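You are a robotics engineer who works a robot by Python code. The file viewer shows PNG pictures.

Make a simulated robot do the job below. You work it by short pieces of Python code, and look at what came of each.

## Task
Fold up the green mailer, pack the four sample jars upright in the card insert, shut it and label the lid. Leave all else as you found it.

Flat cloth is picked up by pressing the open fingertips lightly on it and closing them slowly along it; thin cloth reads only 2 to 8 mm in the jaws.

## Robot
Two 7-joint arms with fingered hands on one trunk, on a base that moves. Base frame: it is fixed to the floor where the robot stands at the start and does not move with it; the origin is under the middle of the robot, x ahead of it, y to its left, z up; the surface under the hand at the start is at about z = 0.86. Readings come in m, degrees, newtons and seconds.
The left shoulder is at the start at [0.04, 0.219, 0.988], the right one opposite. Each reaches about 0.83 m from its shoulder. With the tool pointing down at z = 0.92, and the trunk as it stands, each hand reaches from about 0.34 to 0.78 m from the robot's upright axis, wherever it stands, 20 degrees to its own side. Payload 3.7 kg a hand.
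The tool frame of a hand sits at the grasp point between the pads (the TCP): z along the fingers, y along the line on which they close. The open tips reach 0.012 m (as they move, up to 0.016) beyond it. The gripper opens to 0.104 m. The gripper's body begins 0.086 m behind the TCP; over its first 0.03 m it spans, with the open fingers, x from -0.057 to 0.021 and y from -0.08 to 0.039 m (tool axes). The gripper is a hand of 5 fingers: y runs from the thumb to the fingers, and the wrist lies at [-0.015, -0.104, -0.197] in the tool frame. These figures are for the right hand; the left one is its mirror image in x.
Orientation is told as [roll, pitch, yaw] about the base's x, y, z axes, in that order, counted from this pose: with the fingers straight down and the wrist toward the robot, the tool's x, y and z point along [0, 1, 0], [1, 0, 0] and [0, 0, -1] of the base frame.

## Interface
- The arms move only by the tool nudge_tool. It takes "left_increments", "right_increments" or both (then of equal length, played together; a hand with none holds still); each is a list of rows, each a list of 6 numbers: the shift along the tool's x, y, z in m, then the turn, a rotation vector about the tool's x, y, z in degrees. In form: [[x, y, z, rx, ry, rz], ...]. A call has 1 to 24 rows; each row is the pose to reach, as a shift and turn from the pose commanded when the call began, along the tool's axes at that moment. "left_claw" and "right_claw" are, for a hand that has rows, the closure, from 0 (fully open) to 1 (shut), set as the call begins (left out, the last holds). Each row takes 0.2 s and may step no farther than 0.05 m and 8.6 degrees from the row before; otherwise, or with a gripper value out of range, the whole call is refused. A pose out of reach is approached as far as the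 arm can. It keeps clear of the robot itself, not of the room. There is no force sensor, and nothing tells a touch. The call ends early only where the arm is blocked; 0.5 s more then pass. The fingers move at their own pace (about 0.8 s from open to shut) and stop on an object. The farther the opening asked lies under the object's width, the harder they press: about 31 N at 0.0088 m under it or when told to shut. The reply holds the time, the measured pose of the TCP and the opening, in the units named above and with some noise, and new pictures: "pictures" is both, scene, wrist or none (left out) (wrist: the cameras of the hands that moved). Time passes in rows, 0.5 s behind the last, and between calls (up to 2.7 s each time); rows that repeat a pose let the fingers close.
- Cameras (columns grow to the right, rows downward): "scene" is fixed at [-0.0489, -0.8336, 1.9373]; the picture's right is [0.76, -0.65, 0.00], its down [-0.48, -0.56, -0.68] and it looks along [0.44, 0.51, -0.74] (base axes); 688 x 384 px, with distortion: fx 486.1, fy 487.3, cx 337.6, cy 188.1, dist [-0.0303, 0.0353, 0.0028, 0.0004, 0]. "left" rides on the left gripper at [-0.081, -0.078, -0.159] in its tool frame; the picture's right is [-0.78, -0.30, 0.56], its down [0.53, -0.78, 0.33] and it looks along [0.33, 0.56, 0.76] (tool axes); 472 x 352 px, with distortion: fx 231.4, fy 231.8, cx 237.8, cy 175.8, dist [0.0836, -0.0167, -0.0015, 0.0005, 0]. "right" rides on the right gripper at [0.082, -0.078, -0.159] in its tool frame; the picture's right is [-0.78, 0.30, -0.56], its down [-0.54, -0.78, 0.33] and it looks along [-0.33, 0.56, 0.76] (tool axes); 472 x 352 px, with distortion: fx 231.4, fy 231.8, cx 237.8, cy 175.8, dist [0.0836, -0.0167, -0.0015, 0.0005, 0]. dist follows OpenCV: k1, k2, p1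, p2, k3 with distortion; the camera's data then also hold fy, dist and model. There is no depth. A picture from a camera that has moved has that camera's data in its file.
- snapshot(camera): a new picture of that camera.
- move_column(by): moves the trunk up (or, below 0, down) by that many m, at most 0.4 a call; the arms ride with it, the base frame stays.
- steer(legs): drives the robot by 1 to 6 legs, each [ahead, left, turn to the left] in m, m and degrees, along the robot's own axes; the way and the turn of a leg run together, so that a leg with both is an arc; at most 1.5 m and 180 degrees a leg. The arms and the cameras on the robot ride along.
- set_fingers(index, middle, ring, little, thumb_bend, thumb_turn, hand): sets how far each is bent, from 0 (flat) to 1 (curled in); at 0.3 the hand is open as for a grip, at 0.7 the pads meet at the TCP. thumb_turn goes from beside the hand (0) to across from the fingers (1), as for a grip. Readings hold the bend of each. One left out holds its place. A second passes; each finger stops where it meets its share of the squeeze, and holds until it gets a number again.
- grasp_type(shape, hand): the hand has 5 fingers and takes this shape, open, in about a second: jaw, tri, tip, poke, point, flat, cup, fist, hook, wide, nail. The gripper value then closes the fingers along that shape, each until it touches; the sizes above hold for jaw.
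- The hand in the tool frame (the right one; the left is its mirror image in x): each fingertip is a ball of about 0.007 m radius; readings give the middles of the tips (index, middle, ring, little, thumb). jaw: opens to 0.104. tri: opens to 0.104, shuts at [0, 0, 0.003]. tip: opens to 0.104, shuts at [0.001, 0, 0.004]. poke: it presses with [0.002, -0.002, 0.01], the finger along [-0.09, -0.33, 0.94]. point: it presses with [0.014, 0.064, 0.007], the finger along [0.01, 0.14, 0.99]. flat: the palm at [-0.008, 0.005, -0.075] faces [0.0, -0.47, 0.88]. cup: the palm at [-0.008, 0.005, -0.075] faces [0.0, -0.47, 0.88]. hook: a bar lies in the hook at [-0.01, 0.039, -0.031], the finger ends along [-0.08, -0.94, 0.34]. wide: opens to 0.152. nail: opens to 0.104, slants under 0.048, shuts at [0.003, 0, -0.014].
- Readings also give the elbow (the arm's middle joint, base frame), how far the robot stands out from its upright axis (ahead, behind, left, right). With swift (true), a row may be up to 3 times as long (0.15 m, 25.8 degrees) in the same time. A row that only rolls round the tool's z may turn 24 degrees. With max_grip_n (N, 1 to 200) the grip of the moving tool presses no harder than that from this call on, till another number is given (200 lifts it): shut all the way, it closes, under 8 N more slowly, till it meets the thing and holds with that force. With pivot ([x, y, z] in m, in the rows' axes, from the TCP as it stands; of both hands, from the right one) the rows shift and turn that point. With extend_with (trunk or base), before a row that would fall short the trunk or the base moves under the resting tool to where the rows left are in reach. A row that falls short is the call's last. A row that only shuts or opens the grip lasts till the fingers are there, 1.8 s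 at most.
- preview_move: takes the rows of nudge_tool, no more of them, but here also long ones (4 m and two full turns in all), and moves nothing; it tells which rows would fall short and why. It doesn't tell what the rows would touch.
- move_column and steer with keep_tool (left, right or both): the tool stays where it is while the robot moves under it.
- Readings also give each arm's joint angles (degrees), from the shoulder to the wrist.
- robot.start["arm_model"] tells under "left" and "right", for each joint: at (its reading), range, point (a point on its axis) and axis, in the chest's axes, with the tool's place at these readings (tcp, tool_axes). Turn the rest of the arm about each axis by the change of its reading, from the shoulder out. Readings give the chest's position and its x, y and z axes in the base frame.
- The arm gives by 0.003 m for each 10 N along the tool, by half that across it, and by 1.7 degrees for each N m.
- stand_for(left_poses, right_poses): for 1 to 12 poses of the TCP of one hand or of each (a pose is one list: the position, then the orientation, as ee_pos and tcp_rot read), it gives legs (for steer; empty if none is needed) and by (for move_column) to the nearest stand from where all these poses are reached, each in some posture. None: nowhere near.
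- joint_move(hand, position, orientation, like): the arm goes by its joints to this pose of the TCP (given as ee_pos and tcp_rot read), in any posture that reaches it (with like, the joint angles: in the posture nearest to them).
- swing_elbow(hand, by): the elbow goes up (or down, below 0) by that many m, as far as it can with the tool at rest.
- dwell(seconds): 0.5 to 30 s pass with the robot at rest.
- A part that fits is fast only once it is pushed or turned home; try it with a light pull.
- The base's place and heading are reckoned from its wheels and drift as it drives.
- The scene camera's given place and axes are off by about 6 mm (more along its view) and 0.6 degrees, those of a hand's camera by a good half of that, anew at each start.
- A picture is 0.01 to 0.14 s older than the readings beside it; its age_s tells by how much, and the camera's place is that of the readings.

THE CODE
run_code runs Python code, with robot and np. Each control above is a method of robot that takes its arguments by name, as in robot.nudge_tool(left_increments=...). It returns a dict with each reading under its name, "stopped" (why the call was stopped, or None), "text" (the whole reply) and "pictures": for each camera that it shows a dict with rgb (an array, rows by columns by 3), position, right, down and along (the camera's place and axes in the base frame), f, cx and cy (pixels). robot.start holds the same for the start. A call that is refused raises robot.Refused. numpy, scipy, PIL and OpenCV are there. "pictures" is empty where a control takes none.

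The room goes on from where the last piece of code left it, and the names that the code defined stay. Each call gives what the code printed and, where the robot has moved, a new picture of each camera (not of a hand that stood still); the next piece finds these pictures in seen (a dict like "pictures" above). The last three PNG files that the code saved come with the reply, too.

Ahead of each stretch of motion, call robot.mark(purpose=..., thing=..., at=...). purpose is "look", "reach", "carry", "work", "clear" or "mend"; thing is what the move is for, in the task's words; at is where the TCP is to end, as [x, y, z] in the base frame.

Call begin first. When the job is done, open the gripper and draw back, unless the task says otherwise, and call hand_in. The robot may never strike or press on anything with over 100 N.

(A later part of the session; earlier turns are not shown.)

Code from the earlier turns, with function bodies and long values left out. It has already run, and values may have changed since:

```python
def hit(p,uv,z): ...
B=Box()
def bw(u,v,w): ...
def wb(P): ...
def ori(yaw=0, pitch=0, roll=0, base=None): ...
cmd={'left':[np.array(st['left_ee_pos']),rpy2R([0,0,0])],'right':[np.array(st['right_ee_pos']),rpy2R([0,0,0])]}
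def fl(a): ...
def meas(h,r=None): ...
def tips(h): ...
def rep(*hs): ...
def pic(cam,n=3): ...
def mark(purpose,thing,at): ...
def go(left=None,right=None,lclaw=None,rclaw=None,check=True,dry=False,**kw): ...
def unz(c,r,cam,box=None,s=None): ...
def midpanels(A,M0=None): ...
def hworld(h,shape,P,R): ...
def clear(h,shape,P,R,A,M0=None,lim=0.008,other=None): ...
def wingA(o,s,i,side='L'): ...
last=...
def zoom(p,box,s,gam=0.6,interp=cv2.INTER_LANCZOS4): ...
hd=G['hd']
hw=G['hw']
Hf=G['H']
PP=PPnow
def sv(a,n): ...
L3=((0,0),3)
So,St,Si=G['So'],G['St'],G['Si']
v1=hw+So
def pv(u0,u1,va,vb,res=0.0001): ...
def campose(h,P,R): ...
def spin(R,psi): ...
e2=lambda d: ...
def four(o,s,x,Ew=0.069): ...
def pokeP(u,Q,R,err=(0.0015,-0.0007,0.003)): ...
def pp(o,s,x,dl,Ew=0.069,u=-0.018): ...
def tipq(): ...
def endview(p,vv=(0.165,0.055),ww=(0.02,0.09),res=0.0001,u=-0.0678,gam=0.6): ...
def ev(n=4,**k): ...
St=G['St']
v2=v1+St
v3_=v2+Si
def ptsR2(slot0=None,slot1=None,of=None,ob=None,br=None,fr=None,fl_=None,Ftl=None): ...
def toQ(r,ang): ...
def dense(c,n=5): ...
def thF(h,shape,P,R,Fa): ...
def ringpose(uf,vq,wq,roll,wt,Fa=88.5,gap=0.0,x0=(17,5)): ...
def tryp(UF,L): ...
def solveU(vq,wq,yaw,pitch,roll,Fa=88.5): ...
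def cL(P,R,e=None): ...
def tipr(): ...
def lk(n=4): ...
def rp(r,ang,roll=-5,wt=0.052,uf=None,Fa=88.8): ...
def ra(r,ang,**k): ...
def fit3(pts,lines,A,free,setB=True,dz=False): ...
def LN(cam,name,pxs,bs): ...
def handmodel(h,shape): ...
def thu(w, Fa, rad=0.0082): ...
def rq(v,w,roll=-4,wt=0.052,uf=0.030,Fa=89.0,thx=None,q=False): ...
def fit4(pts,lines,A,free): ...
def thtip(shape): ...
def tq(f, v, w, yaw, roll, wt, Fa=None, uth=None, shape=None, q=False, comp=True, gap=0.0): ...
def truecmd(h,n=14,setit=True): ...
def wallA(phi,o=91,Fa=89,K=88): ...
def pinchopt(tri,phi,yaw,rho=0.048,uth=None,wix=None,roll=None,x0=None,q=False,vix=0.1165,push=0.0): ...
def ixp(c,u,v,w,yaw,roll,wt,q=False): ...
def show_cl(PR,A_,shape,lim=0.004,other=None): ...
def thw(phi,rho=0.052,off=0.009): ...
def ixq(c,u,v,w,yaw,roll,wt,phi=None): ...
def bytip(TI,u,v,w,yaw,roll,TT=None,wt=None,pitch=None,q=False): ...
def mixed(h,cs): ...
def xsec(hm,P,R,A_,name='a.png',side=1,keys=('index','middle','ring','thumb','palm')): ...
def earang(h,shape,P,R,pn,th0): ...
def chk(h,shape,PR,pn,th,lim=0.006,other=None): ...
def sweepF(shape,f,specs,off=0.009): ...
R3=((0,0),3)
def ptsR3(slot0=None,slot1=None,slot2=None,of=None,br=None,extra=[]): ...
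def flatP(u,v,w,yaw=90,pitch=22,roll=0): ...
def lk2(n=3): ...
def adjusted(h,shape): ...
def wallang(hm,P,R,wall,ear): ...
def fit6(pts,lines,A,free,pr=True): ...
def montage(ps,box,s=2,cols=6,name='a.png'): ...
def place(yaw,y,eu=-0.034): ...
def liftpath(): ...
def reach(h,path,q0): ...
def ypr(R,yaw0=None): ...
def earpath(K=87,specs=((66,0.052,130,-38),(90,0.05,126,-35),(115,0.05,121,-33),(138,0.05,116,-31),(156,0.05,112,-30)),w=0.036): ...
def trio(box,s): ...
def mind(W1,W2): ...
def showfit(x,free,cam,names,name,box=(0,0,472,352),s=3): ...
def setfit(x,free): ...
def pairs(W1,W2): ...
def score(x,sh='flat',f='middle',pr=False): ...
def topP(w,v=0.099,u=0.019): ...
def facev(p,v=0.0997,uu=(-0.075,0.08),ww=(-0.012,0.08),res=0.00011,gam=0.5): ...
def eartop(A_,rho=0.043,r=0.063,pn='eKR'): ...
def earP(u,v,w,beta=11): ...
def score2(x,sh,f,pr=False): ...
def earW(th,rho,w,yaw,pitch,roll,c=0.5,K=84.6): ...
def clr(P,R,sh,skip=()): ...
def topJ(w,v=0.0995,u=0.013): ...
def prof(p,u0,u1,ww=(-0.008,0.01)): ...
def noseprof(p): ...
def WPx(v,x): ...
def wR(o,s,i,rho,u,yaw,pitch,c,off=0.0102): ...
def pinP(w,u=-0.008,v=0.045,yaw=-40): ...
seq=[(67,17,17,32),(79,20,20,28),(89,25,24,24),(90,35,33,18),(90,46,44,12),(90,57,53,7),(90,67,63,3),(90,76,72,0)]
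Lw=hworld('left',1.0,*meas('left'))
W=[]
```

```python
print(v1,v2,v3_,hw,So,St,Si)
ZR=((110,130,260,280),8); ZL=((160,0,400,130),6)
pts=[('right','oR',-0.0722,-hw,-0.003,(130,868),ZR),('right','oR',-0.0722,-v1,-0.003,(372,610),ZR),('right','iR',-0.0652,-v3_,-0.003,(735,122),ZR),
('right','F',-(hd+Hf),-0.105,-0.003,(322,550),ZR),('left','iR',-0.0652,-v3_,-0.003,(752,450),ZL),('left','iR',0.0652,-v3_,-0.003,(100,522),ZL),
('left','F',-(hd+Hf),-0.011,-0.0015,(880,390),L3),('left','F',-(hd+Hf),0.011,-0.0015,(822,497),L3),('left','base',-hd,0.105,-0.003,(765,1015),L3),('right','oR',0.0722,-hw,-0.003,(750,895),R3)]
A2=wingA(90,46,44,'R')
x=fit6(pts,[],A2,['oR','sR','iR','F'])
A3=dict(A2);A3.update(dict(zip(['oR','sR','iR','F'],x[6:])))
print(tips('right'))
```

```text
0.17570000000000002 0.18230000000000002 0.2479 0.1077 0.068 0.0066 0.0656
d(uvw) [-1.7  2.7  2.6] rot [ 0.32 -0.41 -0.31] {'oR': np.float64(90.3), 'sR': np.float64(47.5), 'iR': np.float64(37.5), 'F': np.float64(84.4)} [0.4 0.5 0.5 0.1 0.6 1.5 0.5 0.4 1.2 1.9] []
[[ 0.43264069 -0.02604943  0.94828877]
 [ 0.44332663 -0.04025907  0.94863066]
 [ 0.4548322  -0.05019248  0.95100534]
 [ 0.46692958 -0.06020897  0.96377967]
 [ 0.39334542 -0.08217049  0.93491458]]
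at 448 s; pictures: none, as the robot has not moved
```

```python
p=pic('right',1)
R=meas('right')[1]
print(np.round(wb(np.array(p['position'])-R@np.array([0.082,-0.078,-0.159])),4), np.round(wb(cmd['right'][0]),4))
pn=midpanels(A3)
for n in ['eFR','eKR','eFL','eKL','sR']:
    print(n,np.round([wb(q) for q in pn[n]],4).tolist())
print([np.round(wb(t),4).tolist() for t in tips('right')])
print(last['text'][:1500])
```

```text
[-0.017  -0.092   0.0812] [-0.014  -0.0936  0.0789]
eFR [[-0.0712, -0.1037, 0.0024], [-0.004, -0.1096, 0.009], [-0.0085, -0.1096, 0.0549], [-0.0346, -0.1074, 0.0654], [-0.0772, -0.1037, 0.0637]]
eKR [[0.0712, -0.1037, 0.0024], [0.0045, -0.1131, 0.01], [0.0098, -0.1131, 0.0558], [0.0358, -0.1097, 0.0659], [0.0782, -0.1037, 0.0636]]
eFL [[-0.0712, 0.1037, 0.0024], [-0.0037, 0.1049, 0.0091], [-0.0083, 0.1049, 0.0549], [-0.0344, 0.1044, 0.0654], [-0.0772, 0.1037, 0.0637]]
eKL [[0.0712, 0.1037, 0.0024], [0.0039, 0.1049, 0.01], [0.0091, 0.1049, 0.0559], [0.0354, 0.1044, 0.0659], [0.0782, 0.1037, 0.0636]]
sR [[-0.0678, -0.1073, 0.0665], [-0.0678, -0.1024, 0.0709], [0.0678, -0.1024, 0.0709], [0.0678, -0.1073, 0.0665]]
[[-0.022, -0.0573, 0.0872], [-0.0046, -0.0609, 0.0875], [0.0106, -0.0608, 0.0899], [0.0263, -0.0604, 0.1027], [-0.0145, -0.1254, 0.0738]]
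clock: 447.3
left_ee_pos: [0.4999, 0.0458, 0.8737]
left_tcp_rot: [0.1, -8.9, -81.4]
left_finger_gap: 0.0
left_shape: jaw
left_bend: [0.69, 0.71, 0.71, 0.71, 0.7, 1.0]
left_fingertips: [[-0.0074, 0.0076, 0.0037], [0.0089, 0.0038, 0.0029], [0.0265, 0.0024, 0.0006], [0.0414, 0.0061, -0.0118], [0.0004, 0.0043, 0.0004]]
left_joint angles: [68.1, 29.0, -64.4, 74.4, 93.4, -59.5, -37.3]
left_elbow: [0.2905, 0.389, 1.0188]
right_ee_pos: [0.4141, -0.0574, 0.9445]
right_tcp_rot: [0.0, -12.1, 48.8]
right_finger_gap: 0.0541
right_shape: jaw
right_bend: [0.47, 0.51, 0.5, 0.5, 0.51, 1.0]
right_fingertips: [[0.0067, 0.0358, 0.0038], [-0.0107, 0.0323, 0.0027], [-0.0259, 0.0329, 0.0004], [-0.0416, 0.036, -0.012], [-0.0007, -0.0336, 0.0026]]
right_joint angles: [63.0, 38.8, -53.9, 104.0, 76.0, -62.8, -3.8]
right_elbow: [0.1232, -0.3567, 1.0114]
right joints allow a turn about the tool's z of: [170.0, -160.0]
trunk travel left (down, up): [-0.355, 0.116]
robot x, y, heading: [-0.0767, 0.0903, -9.9]
stands out: [0.638, 0.37, 0.435, 0.483]
chest position: [-0.0755, 0.0901, 1.1183]
chest axes: [[0.9848, -0.1739, -0.0014], [0.1739, 0.9848, 0.0001], [0.0014, -0.0004, 1.0]]
at 448 s; pictures: none, as the robot has not moved
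```

```python
mark('work','right side wall of the mailer',W[6][0])
go(right=[(W[5][0],W[5][1],2),(W[6][0],W[6][1],2)])
rep('left'); lk2(2)
```

```text
right tcp [ 0.4129 -0.0577  0.917 ] box [-0.0159 -0.0941  0.0559] err mm [-1.9  2.2  3.1] deg [0.2 0.  0.1] gap 0.0527 bend [0.5, 0.48, 0.5, 0.5, 0.51, 1.0] q [ 66  35 -58 100  74 -69  -3]
left tcp [0.4999 0.0459 0.8737] box [-0.019   0.0411  0.0126] err mm [1.5 0.1 6. ] deg [-0.5 -0.8 -0.1] gap 0.0 bend [0.69, 0.71, 0.71, 0.71, 0.7, 1.0] q [ 68  29 -64  74  93 -60 -37]
at 449 s; pictures: scene, right, a.png, b.png, c.png
```

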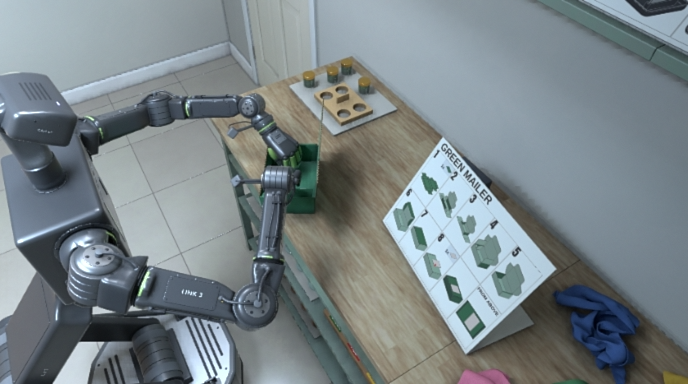

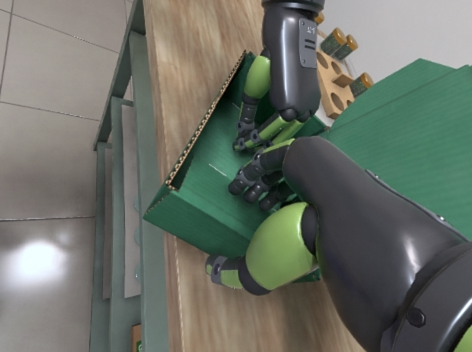

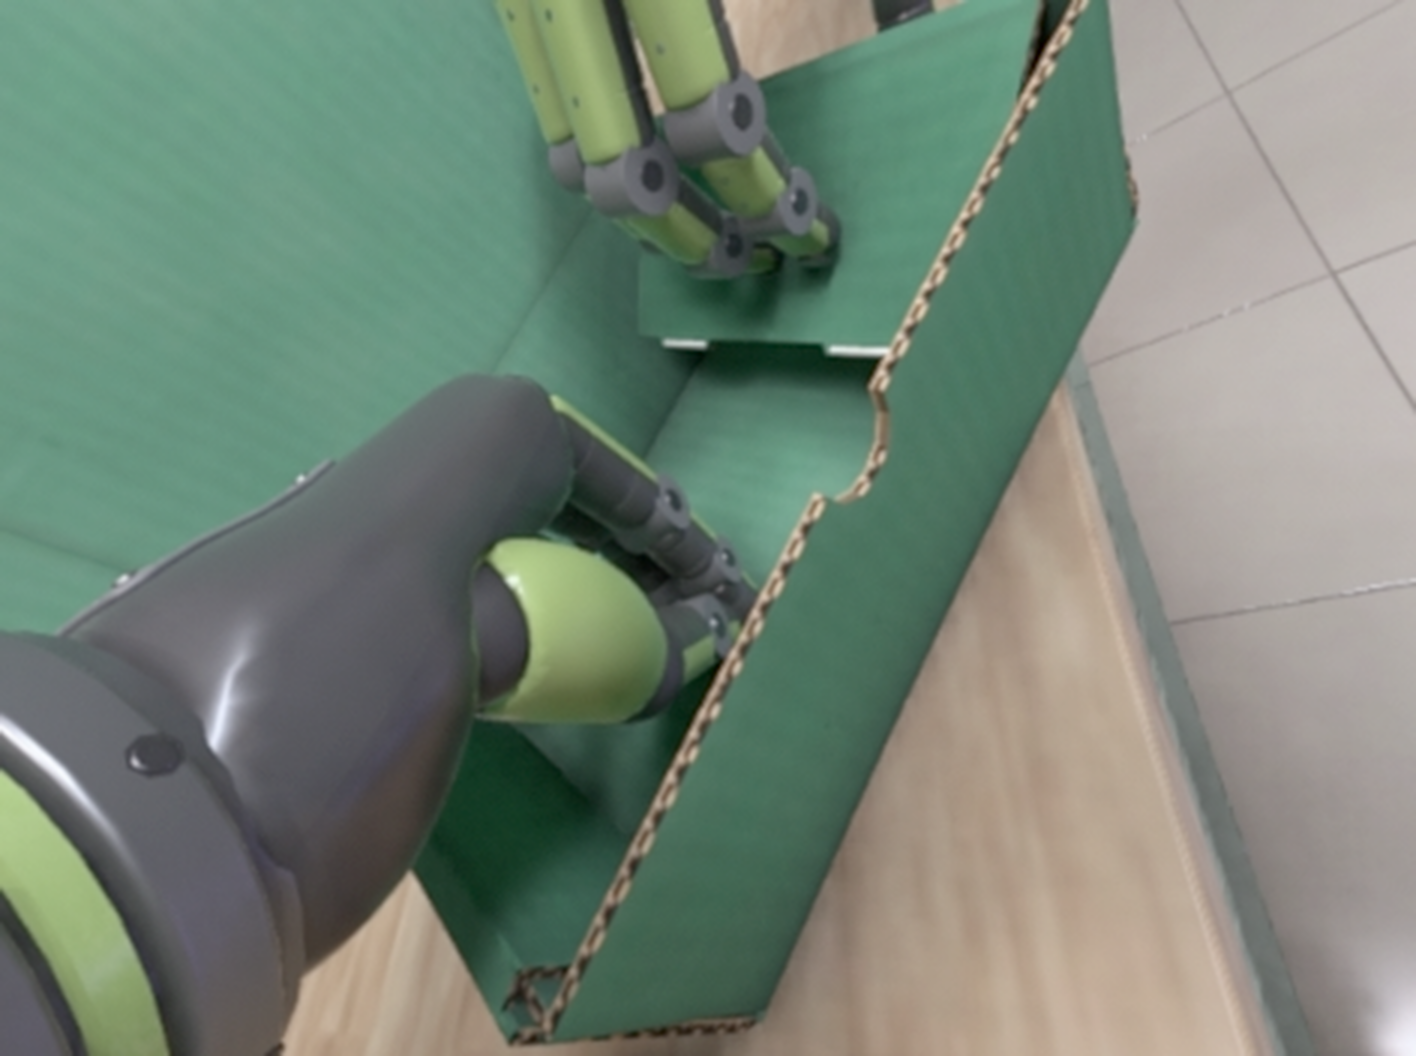

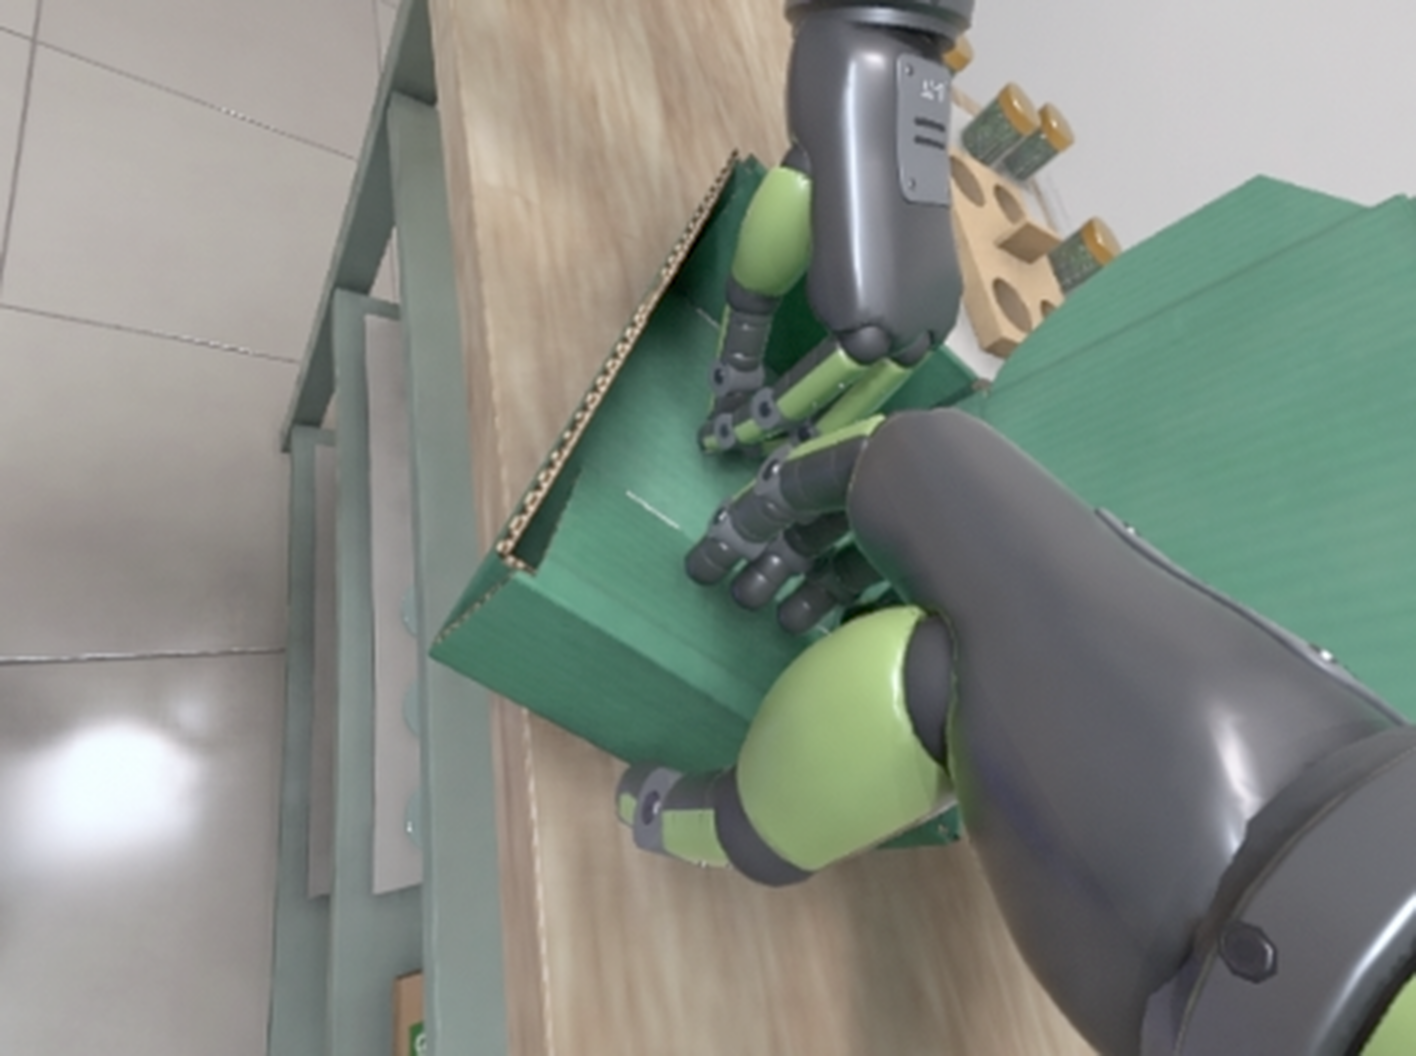

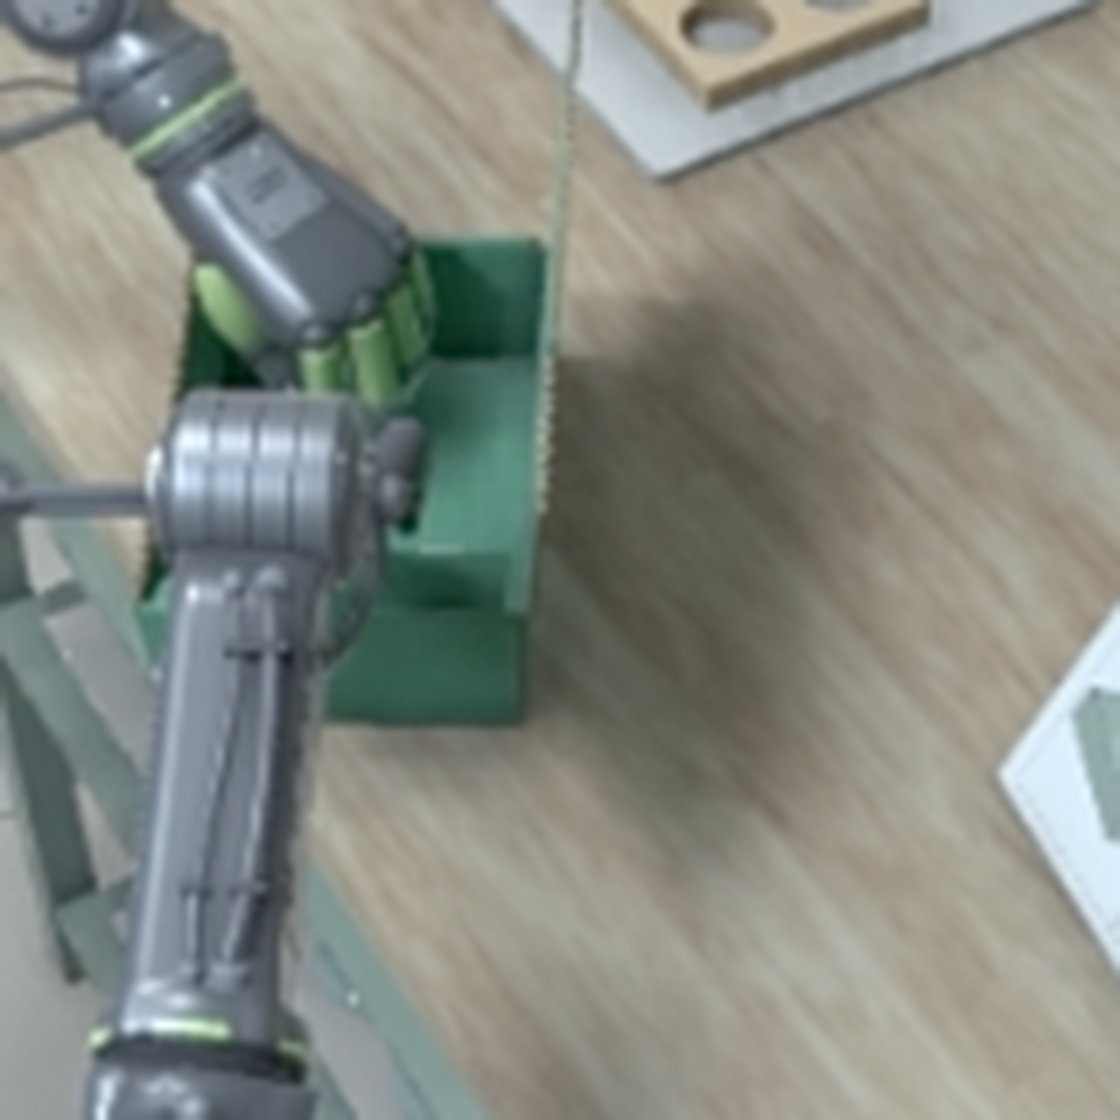

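```python
P1,R1=wR(90,76,72,.041,-.02,90,0,0.7); print(wb(P1))
P2=bw(-0.014,-0.1040,0.030); R2=ori(92,0,0)
print(clear('right',0.9,P2,R2,wingA(90,90,90,'R'),lim=0.006,other=hworld('left',1.0,*meas('left'))))
mark('work','right side wall of the mailer',P2)
go(right=[(P1,R1,3)],rclaw=0.7)
go(right=[(P2,R2,4),(P2,R2,2)],rclaw=1.0,max_grip_n=18)
rep('left'); lk2(2)
```

```text
[-0.014      -0.09334945  0.04314974]
[(-1, 'index11', 'iR'), (-1, 'thumb15', 'eFR'), (0, 'middle11', 'iR'), (0, 'thumb15', 'oR'), (1, 'little11', 'iR'), (1, 'ring11', 'iR')]
right tcp [ 0.4149 -0.0558  0.9072] box [-0.0157 -0.0914  0.0461] err mm [-1.7  2.   3. ] deg [0.4 0.1 0.1] gap 0.0387 bend [0.57, 0.55, 0.56, 0.58, 0.56, 1.0] q [ 66  33 -60  98  74 -71  -3]
right tcp [ 0.4089 -0.063   0.8951] box [-0.0154 -0.1008  0.034 ] err mm [-1.4  3.2  4. ] deg [0.6 0.2 0. ] gap 0.0223 bend [0.61, 0.61, 0.6, 0.65, 0.62, 1.0] q [ 64  35 -59  98  75 -70  -6]
left tcp [0.4998 0.0459 0.8737] box [-0.019   0.0411  0.0126] err mm [ 1.4 -0.   6. ] deg [-0.5 -0.8 -0.1] gap 0.0 bend [0.69, 0.71, 0.71, 0.71, 0.7, 1.0] q [ 68  29 -64  74  93 -60 -37]
at 452 s; pictures: scene, right, a.png, b.png, c.png
```

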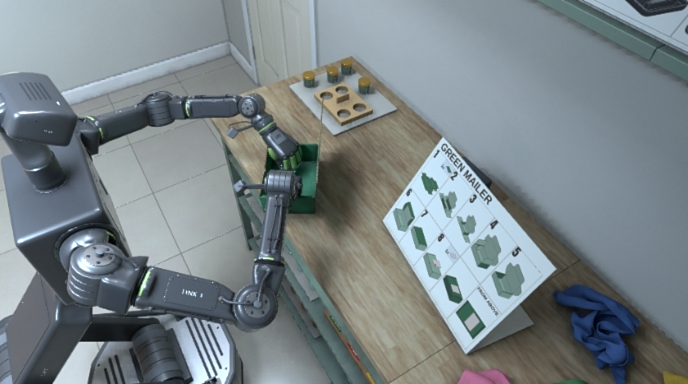

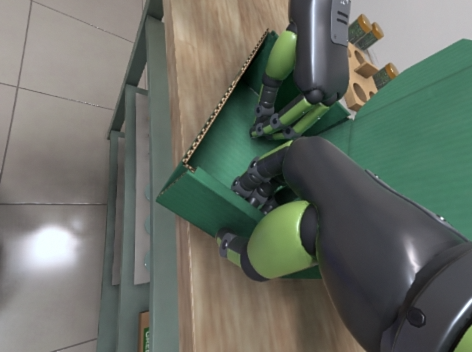

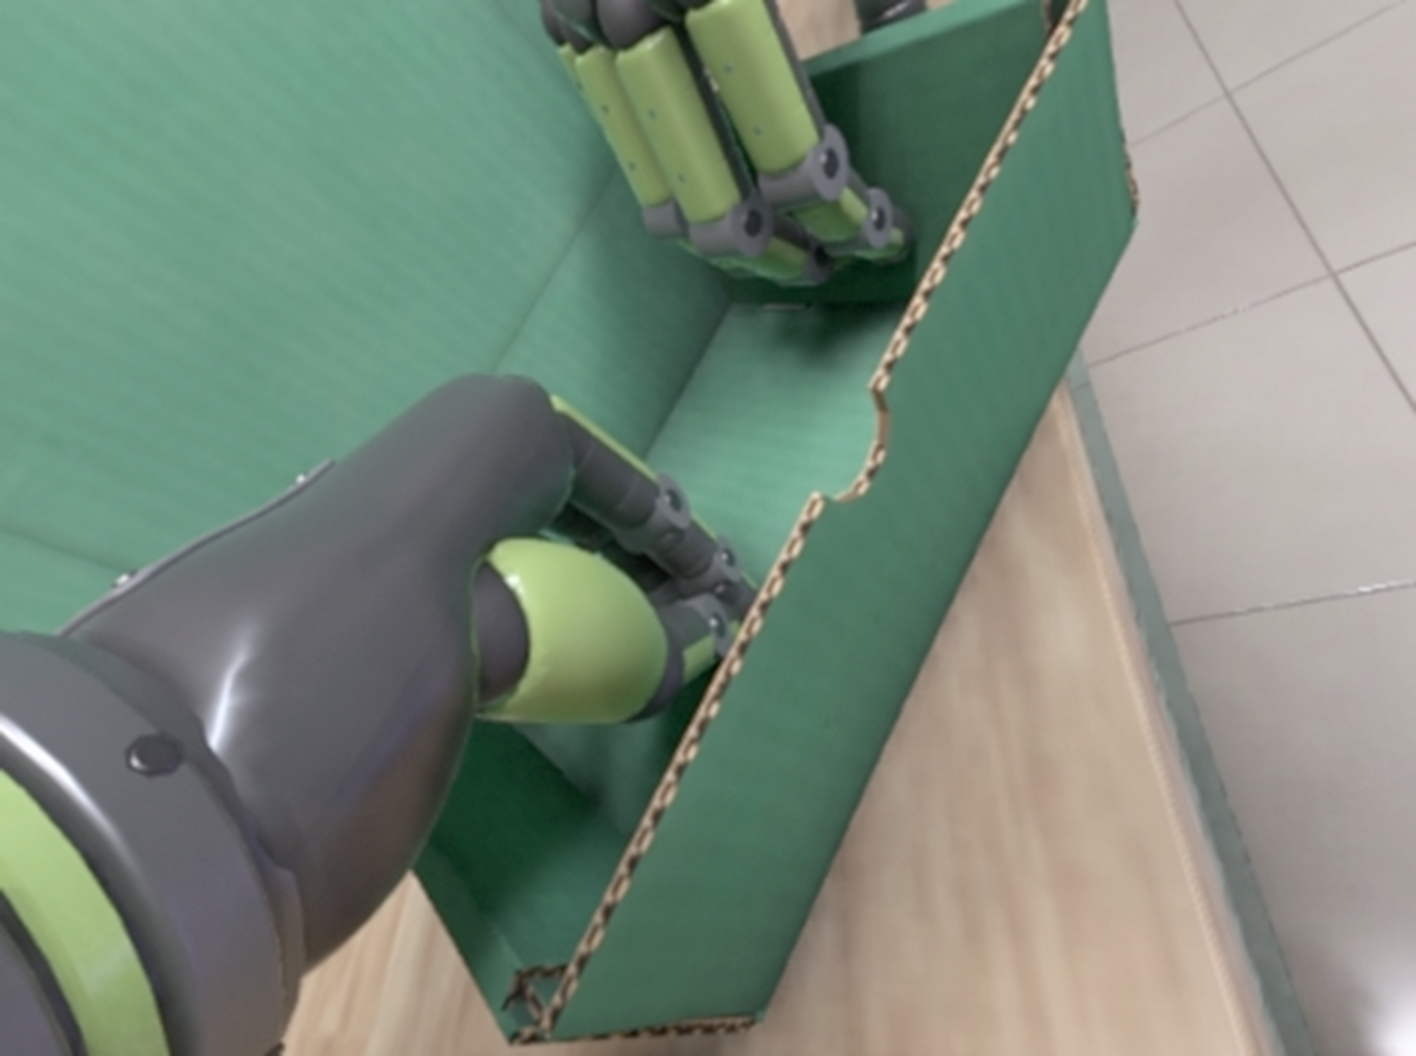

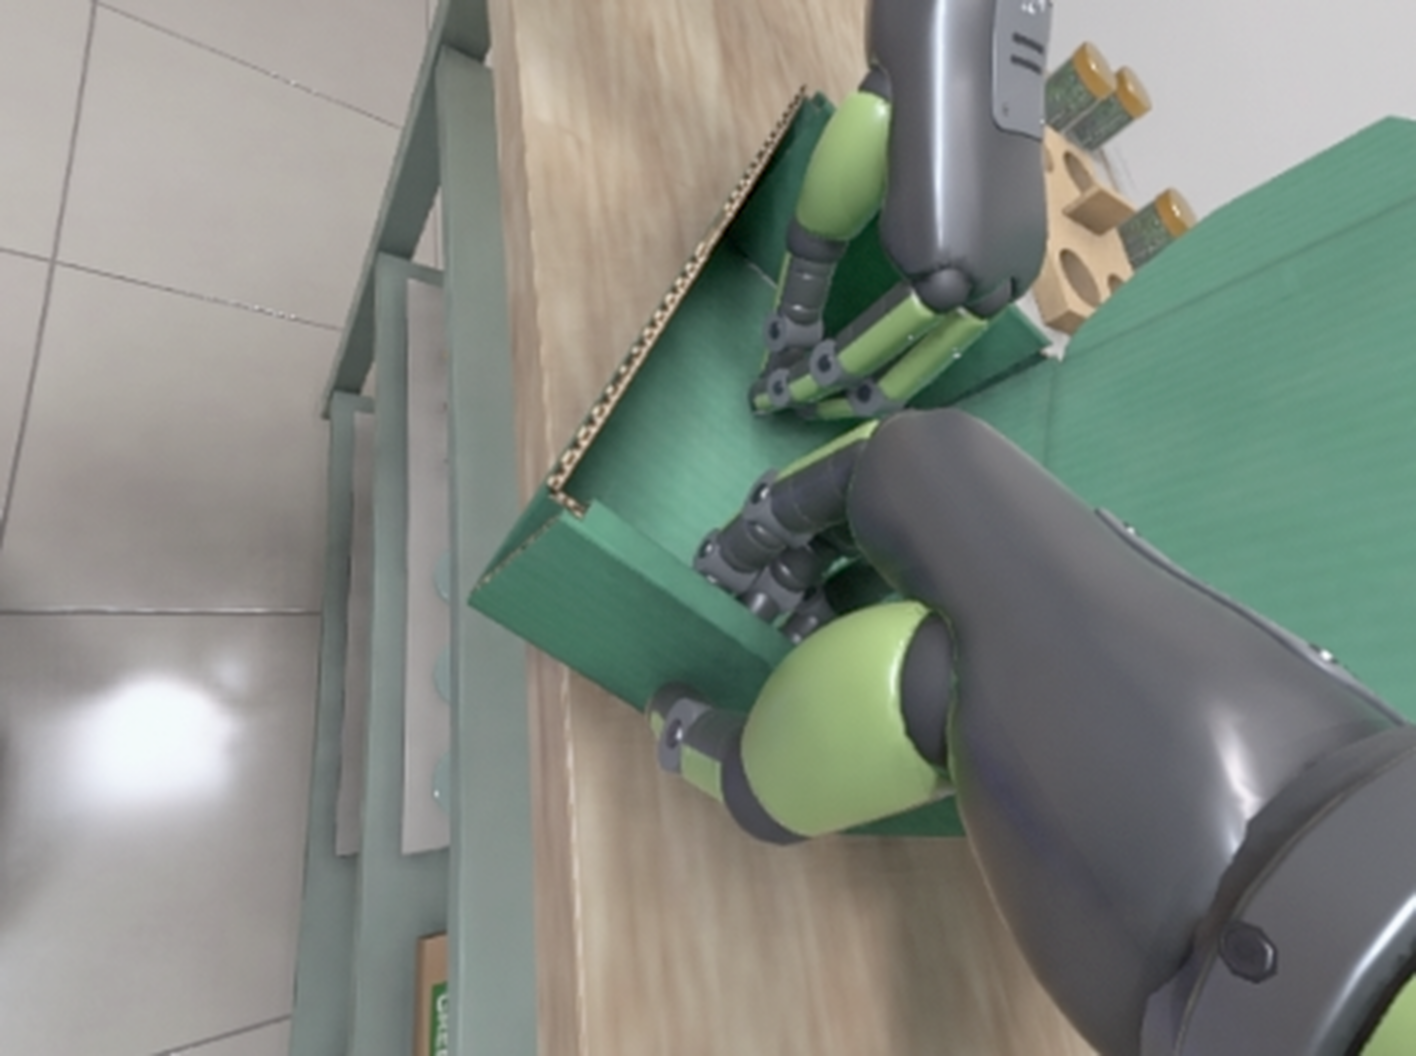

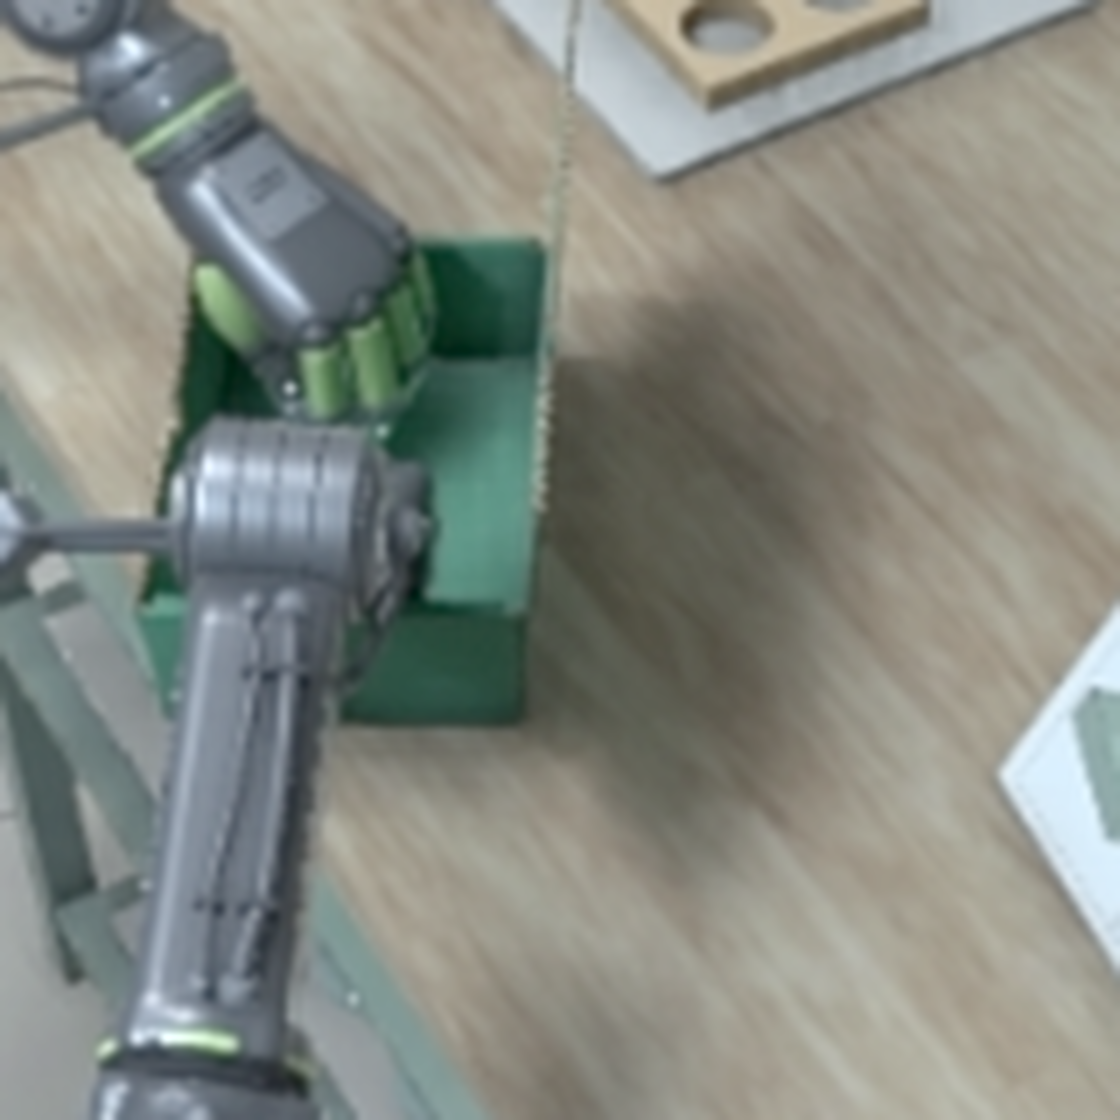

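```python
PP['left']=pic('left',4)
sv(zoom(PP['left'],(220,0,380,130),9,0.55),'a.png')
sv(zoom(PP['right'],(140,130,290,280),8,0.7),'b.png')
print([np.round(wb(t),4).tolist() for t in tips('right')])
ZR=((140,130,290,280),8)
p=PP['left']
for px in [(762,306),(812,307),(730,304),(900,303)]:
    q=unz(px[0],px[1],'left',*L3); print(px,np.round(wb(hit(p,q,B.c[2])),4))
```

```text
[[-0.0225, -0.0818, 0.0303], [-0.0046, -0.0806, 0.0303], [0.0106, -0.0803, 0.0339], [0.027, -0.0844, 0.0459], [-0.0157, -0.1136, 0.0319]]
(762, 306) [ 0.0512 -0.0832  0.    ]
(812, 307) [ 0.0243 -0.082   0.    ]
(730, 304) [ 0.0711 -0.0847  0.    ]
(900, 303) [-0.0134 -0.0824  0.    ]
at 452 s; pictures: a.png, b.png
```

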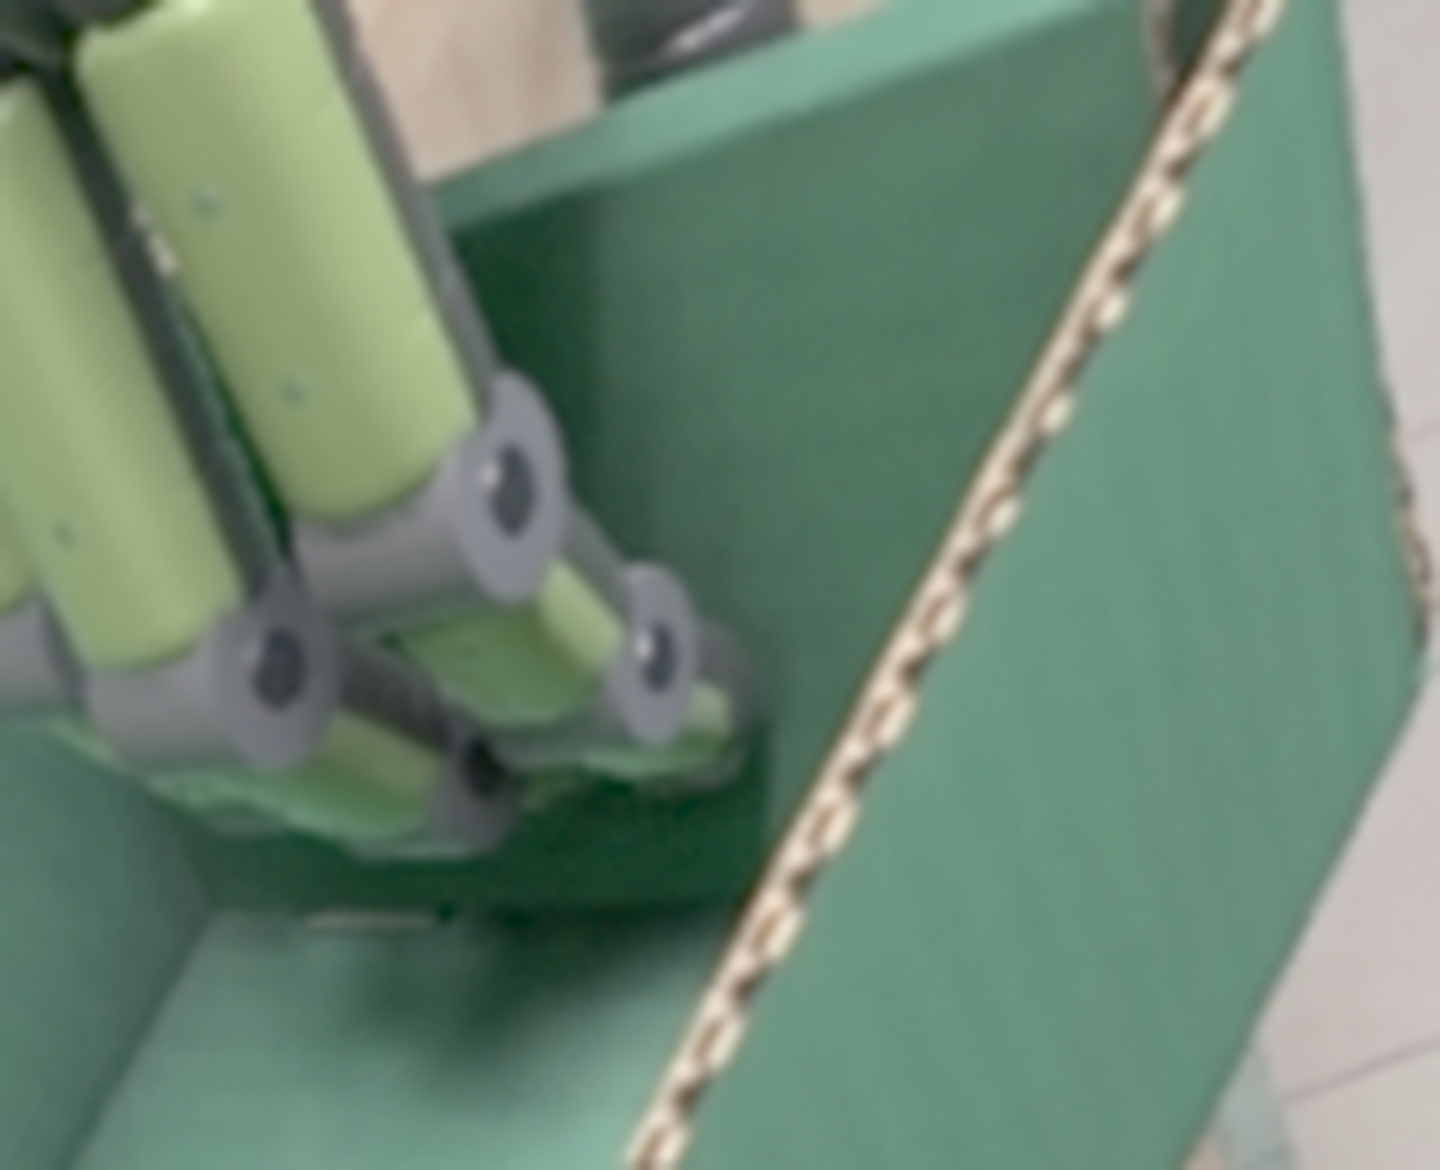

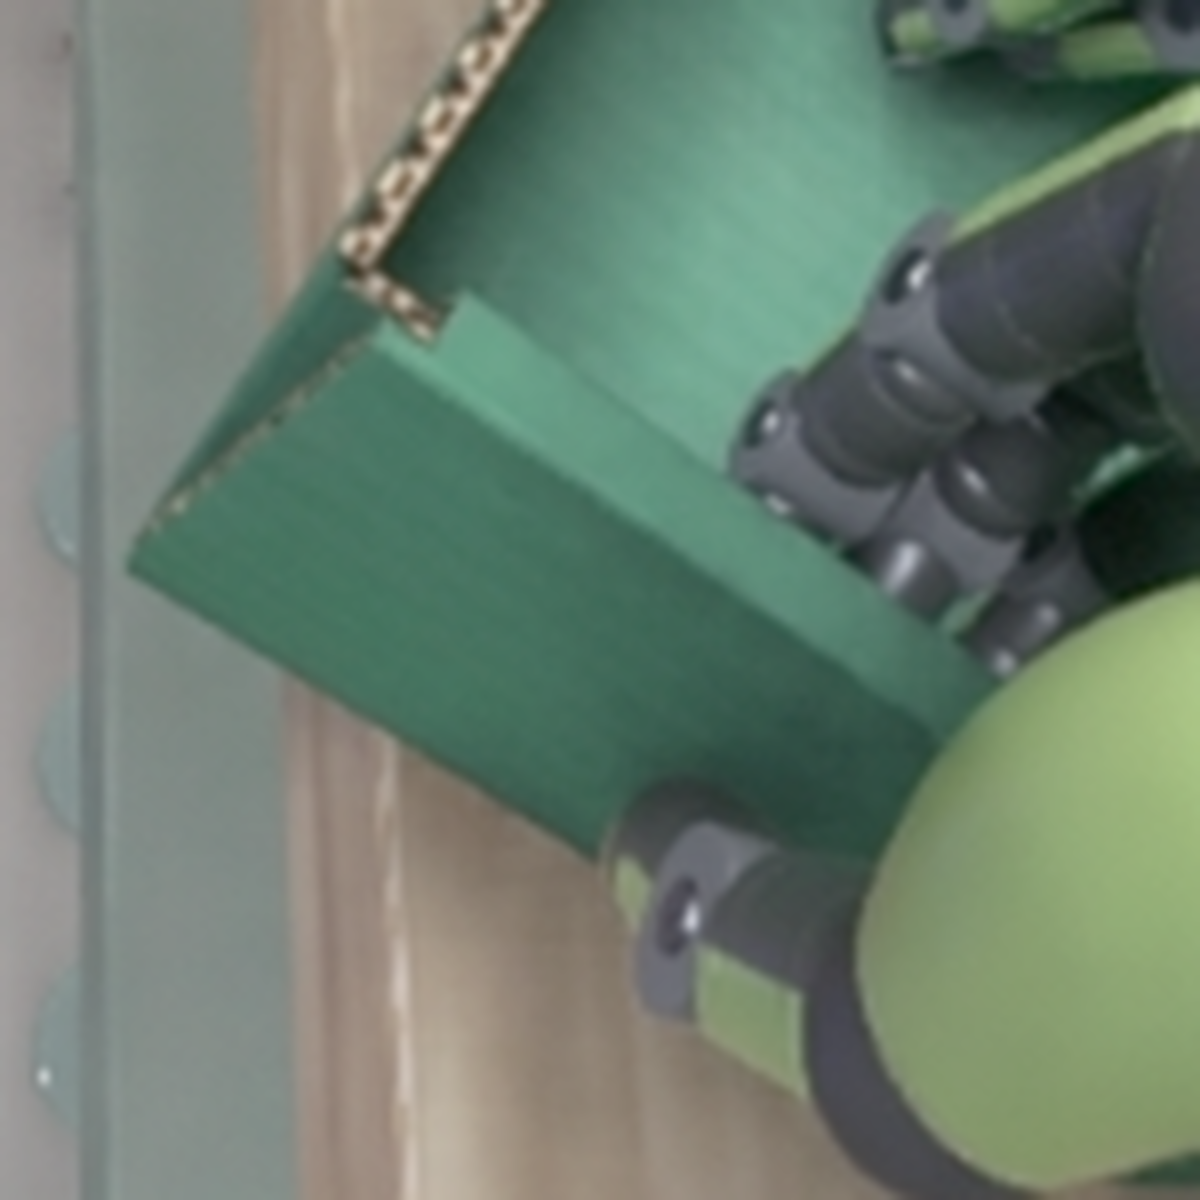

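```python
P2=bw(-0.015,-0.1035,0.0345); R2=ori(93,0,0)
go(right=[(P2,R2,2),(P2,R2,3)],rclaw=1.0,max_grip_n=200)
rep('left'); lk2(2); print([np.round(wb(t),4).tolist() for t in tips('right')])
```

```text
right tcp [ 0.4067 -0.0657  0.8952] box [-0.0153 -0.1042  0.0341] err mm [-0.3 -0.7 -0.4] deg [-0.1  0.3 -0.3] gap 0.0153 bend [0.68, 0.68, 0.66, 0.67, 0.66, 1.0] q [ 65  35 -59  98  76 -71  -7]
left tcp [0.5    0.0459 0.874 ] box [-0.0189  0.0412  0.0129] err mm [1.5 0.1 6.3] deg [-0.4 -0.6 -0.1] gap 0.0 bend [0.7, 0.71, 0.71, 0.71, 0.7, 1.0] q [ 68  29 -64  74  93 -60 -37]
[[-0.0212, -0.0919, 0.0311], [-0.005, -0.0917, 0.032], [0.0104, -0.0896, 0.0349], [0.0274, -0.0896, 0.0456], [-0.016, -0.1122, 0.0339]]
at 453 s; pictures: scene, right, a.png, b.png, c.png
```

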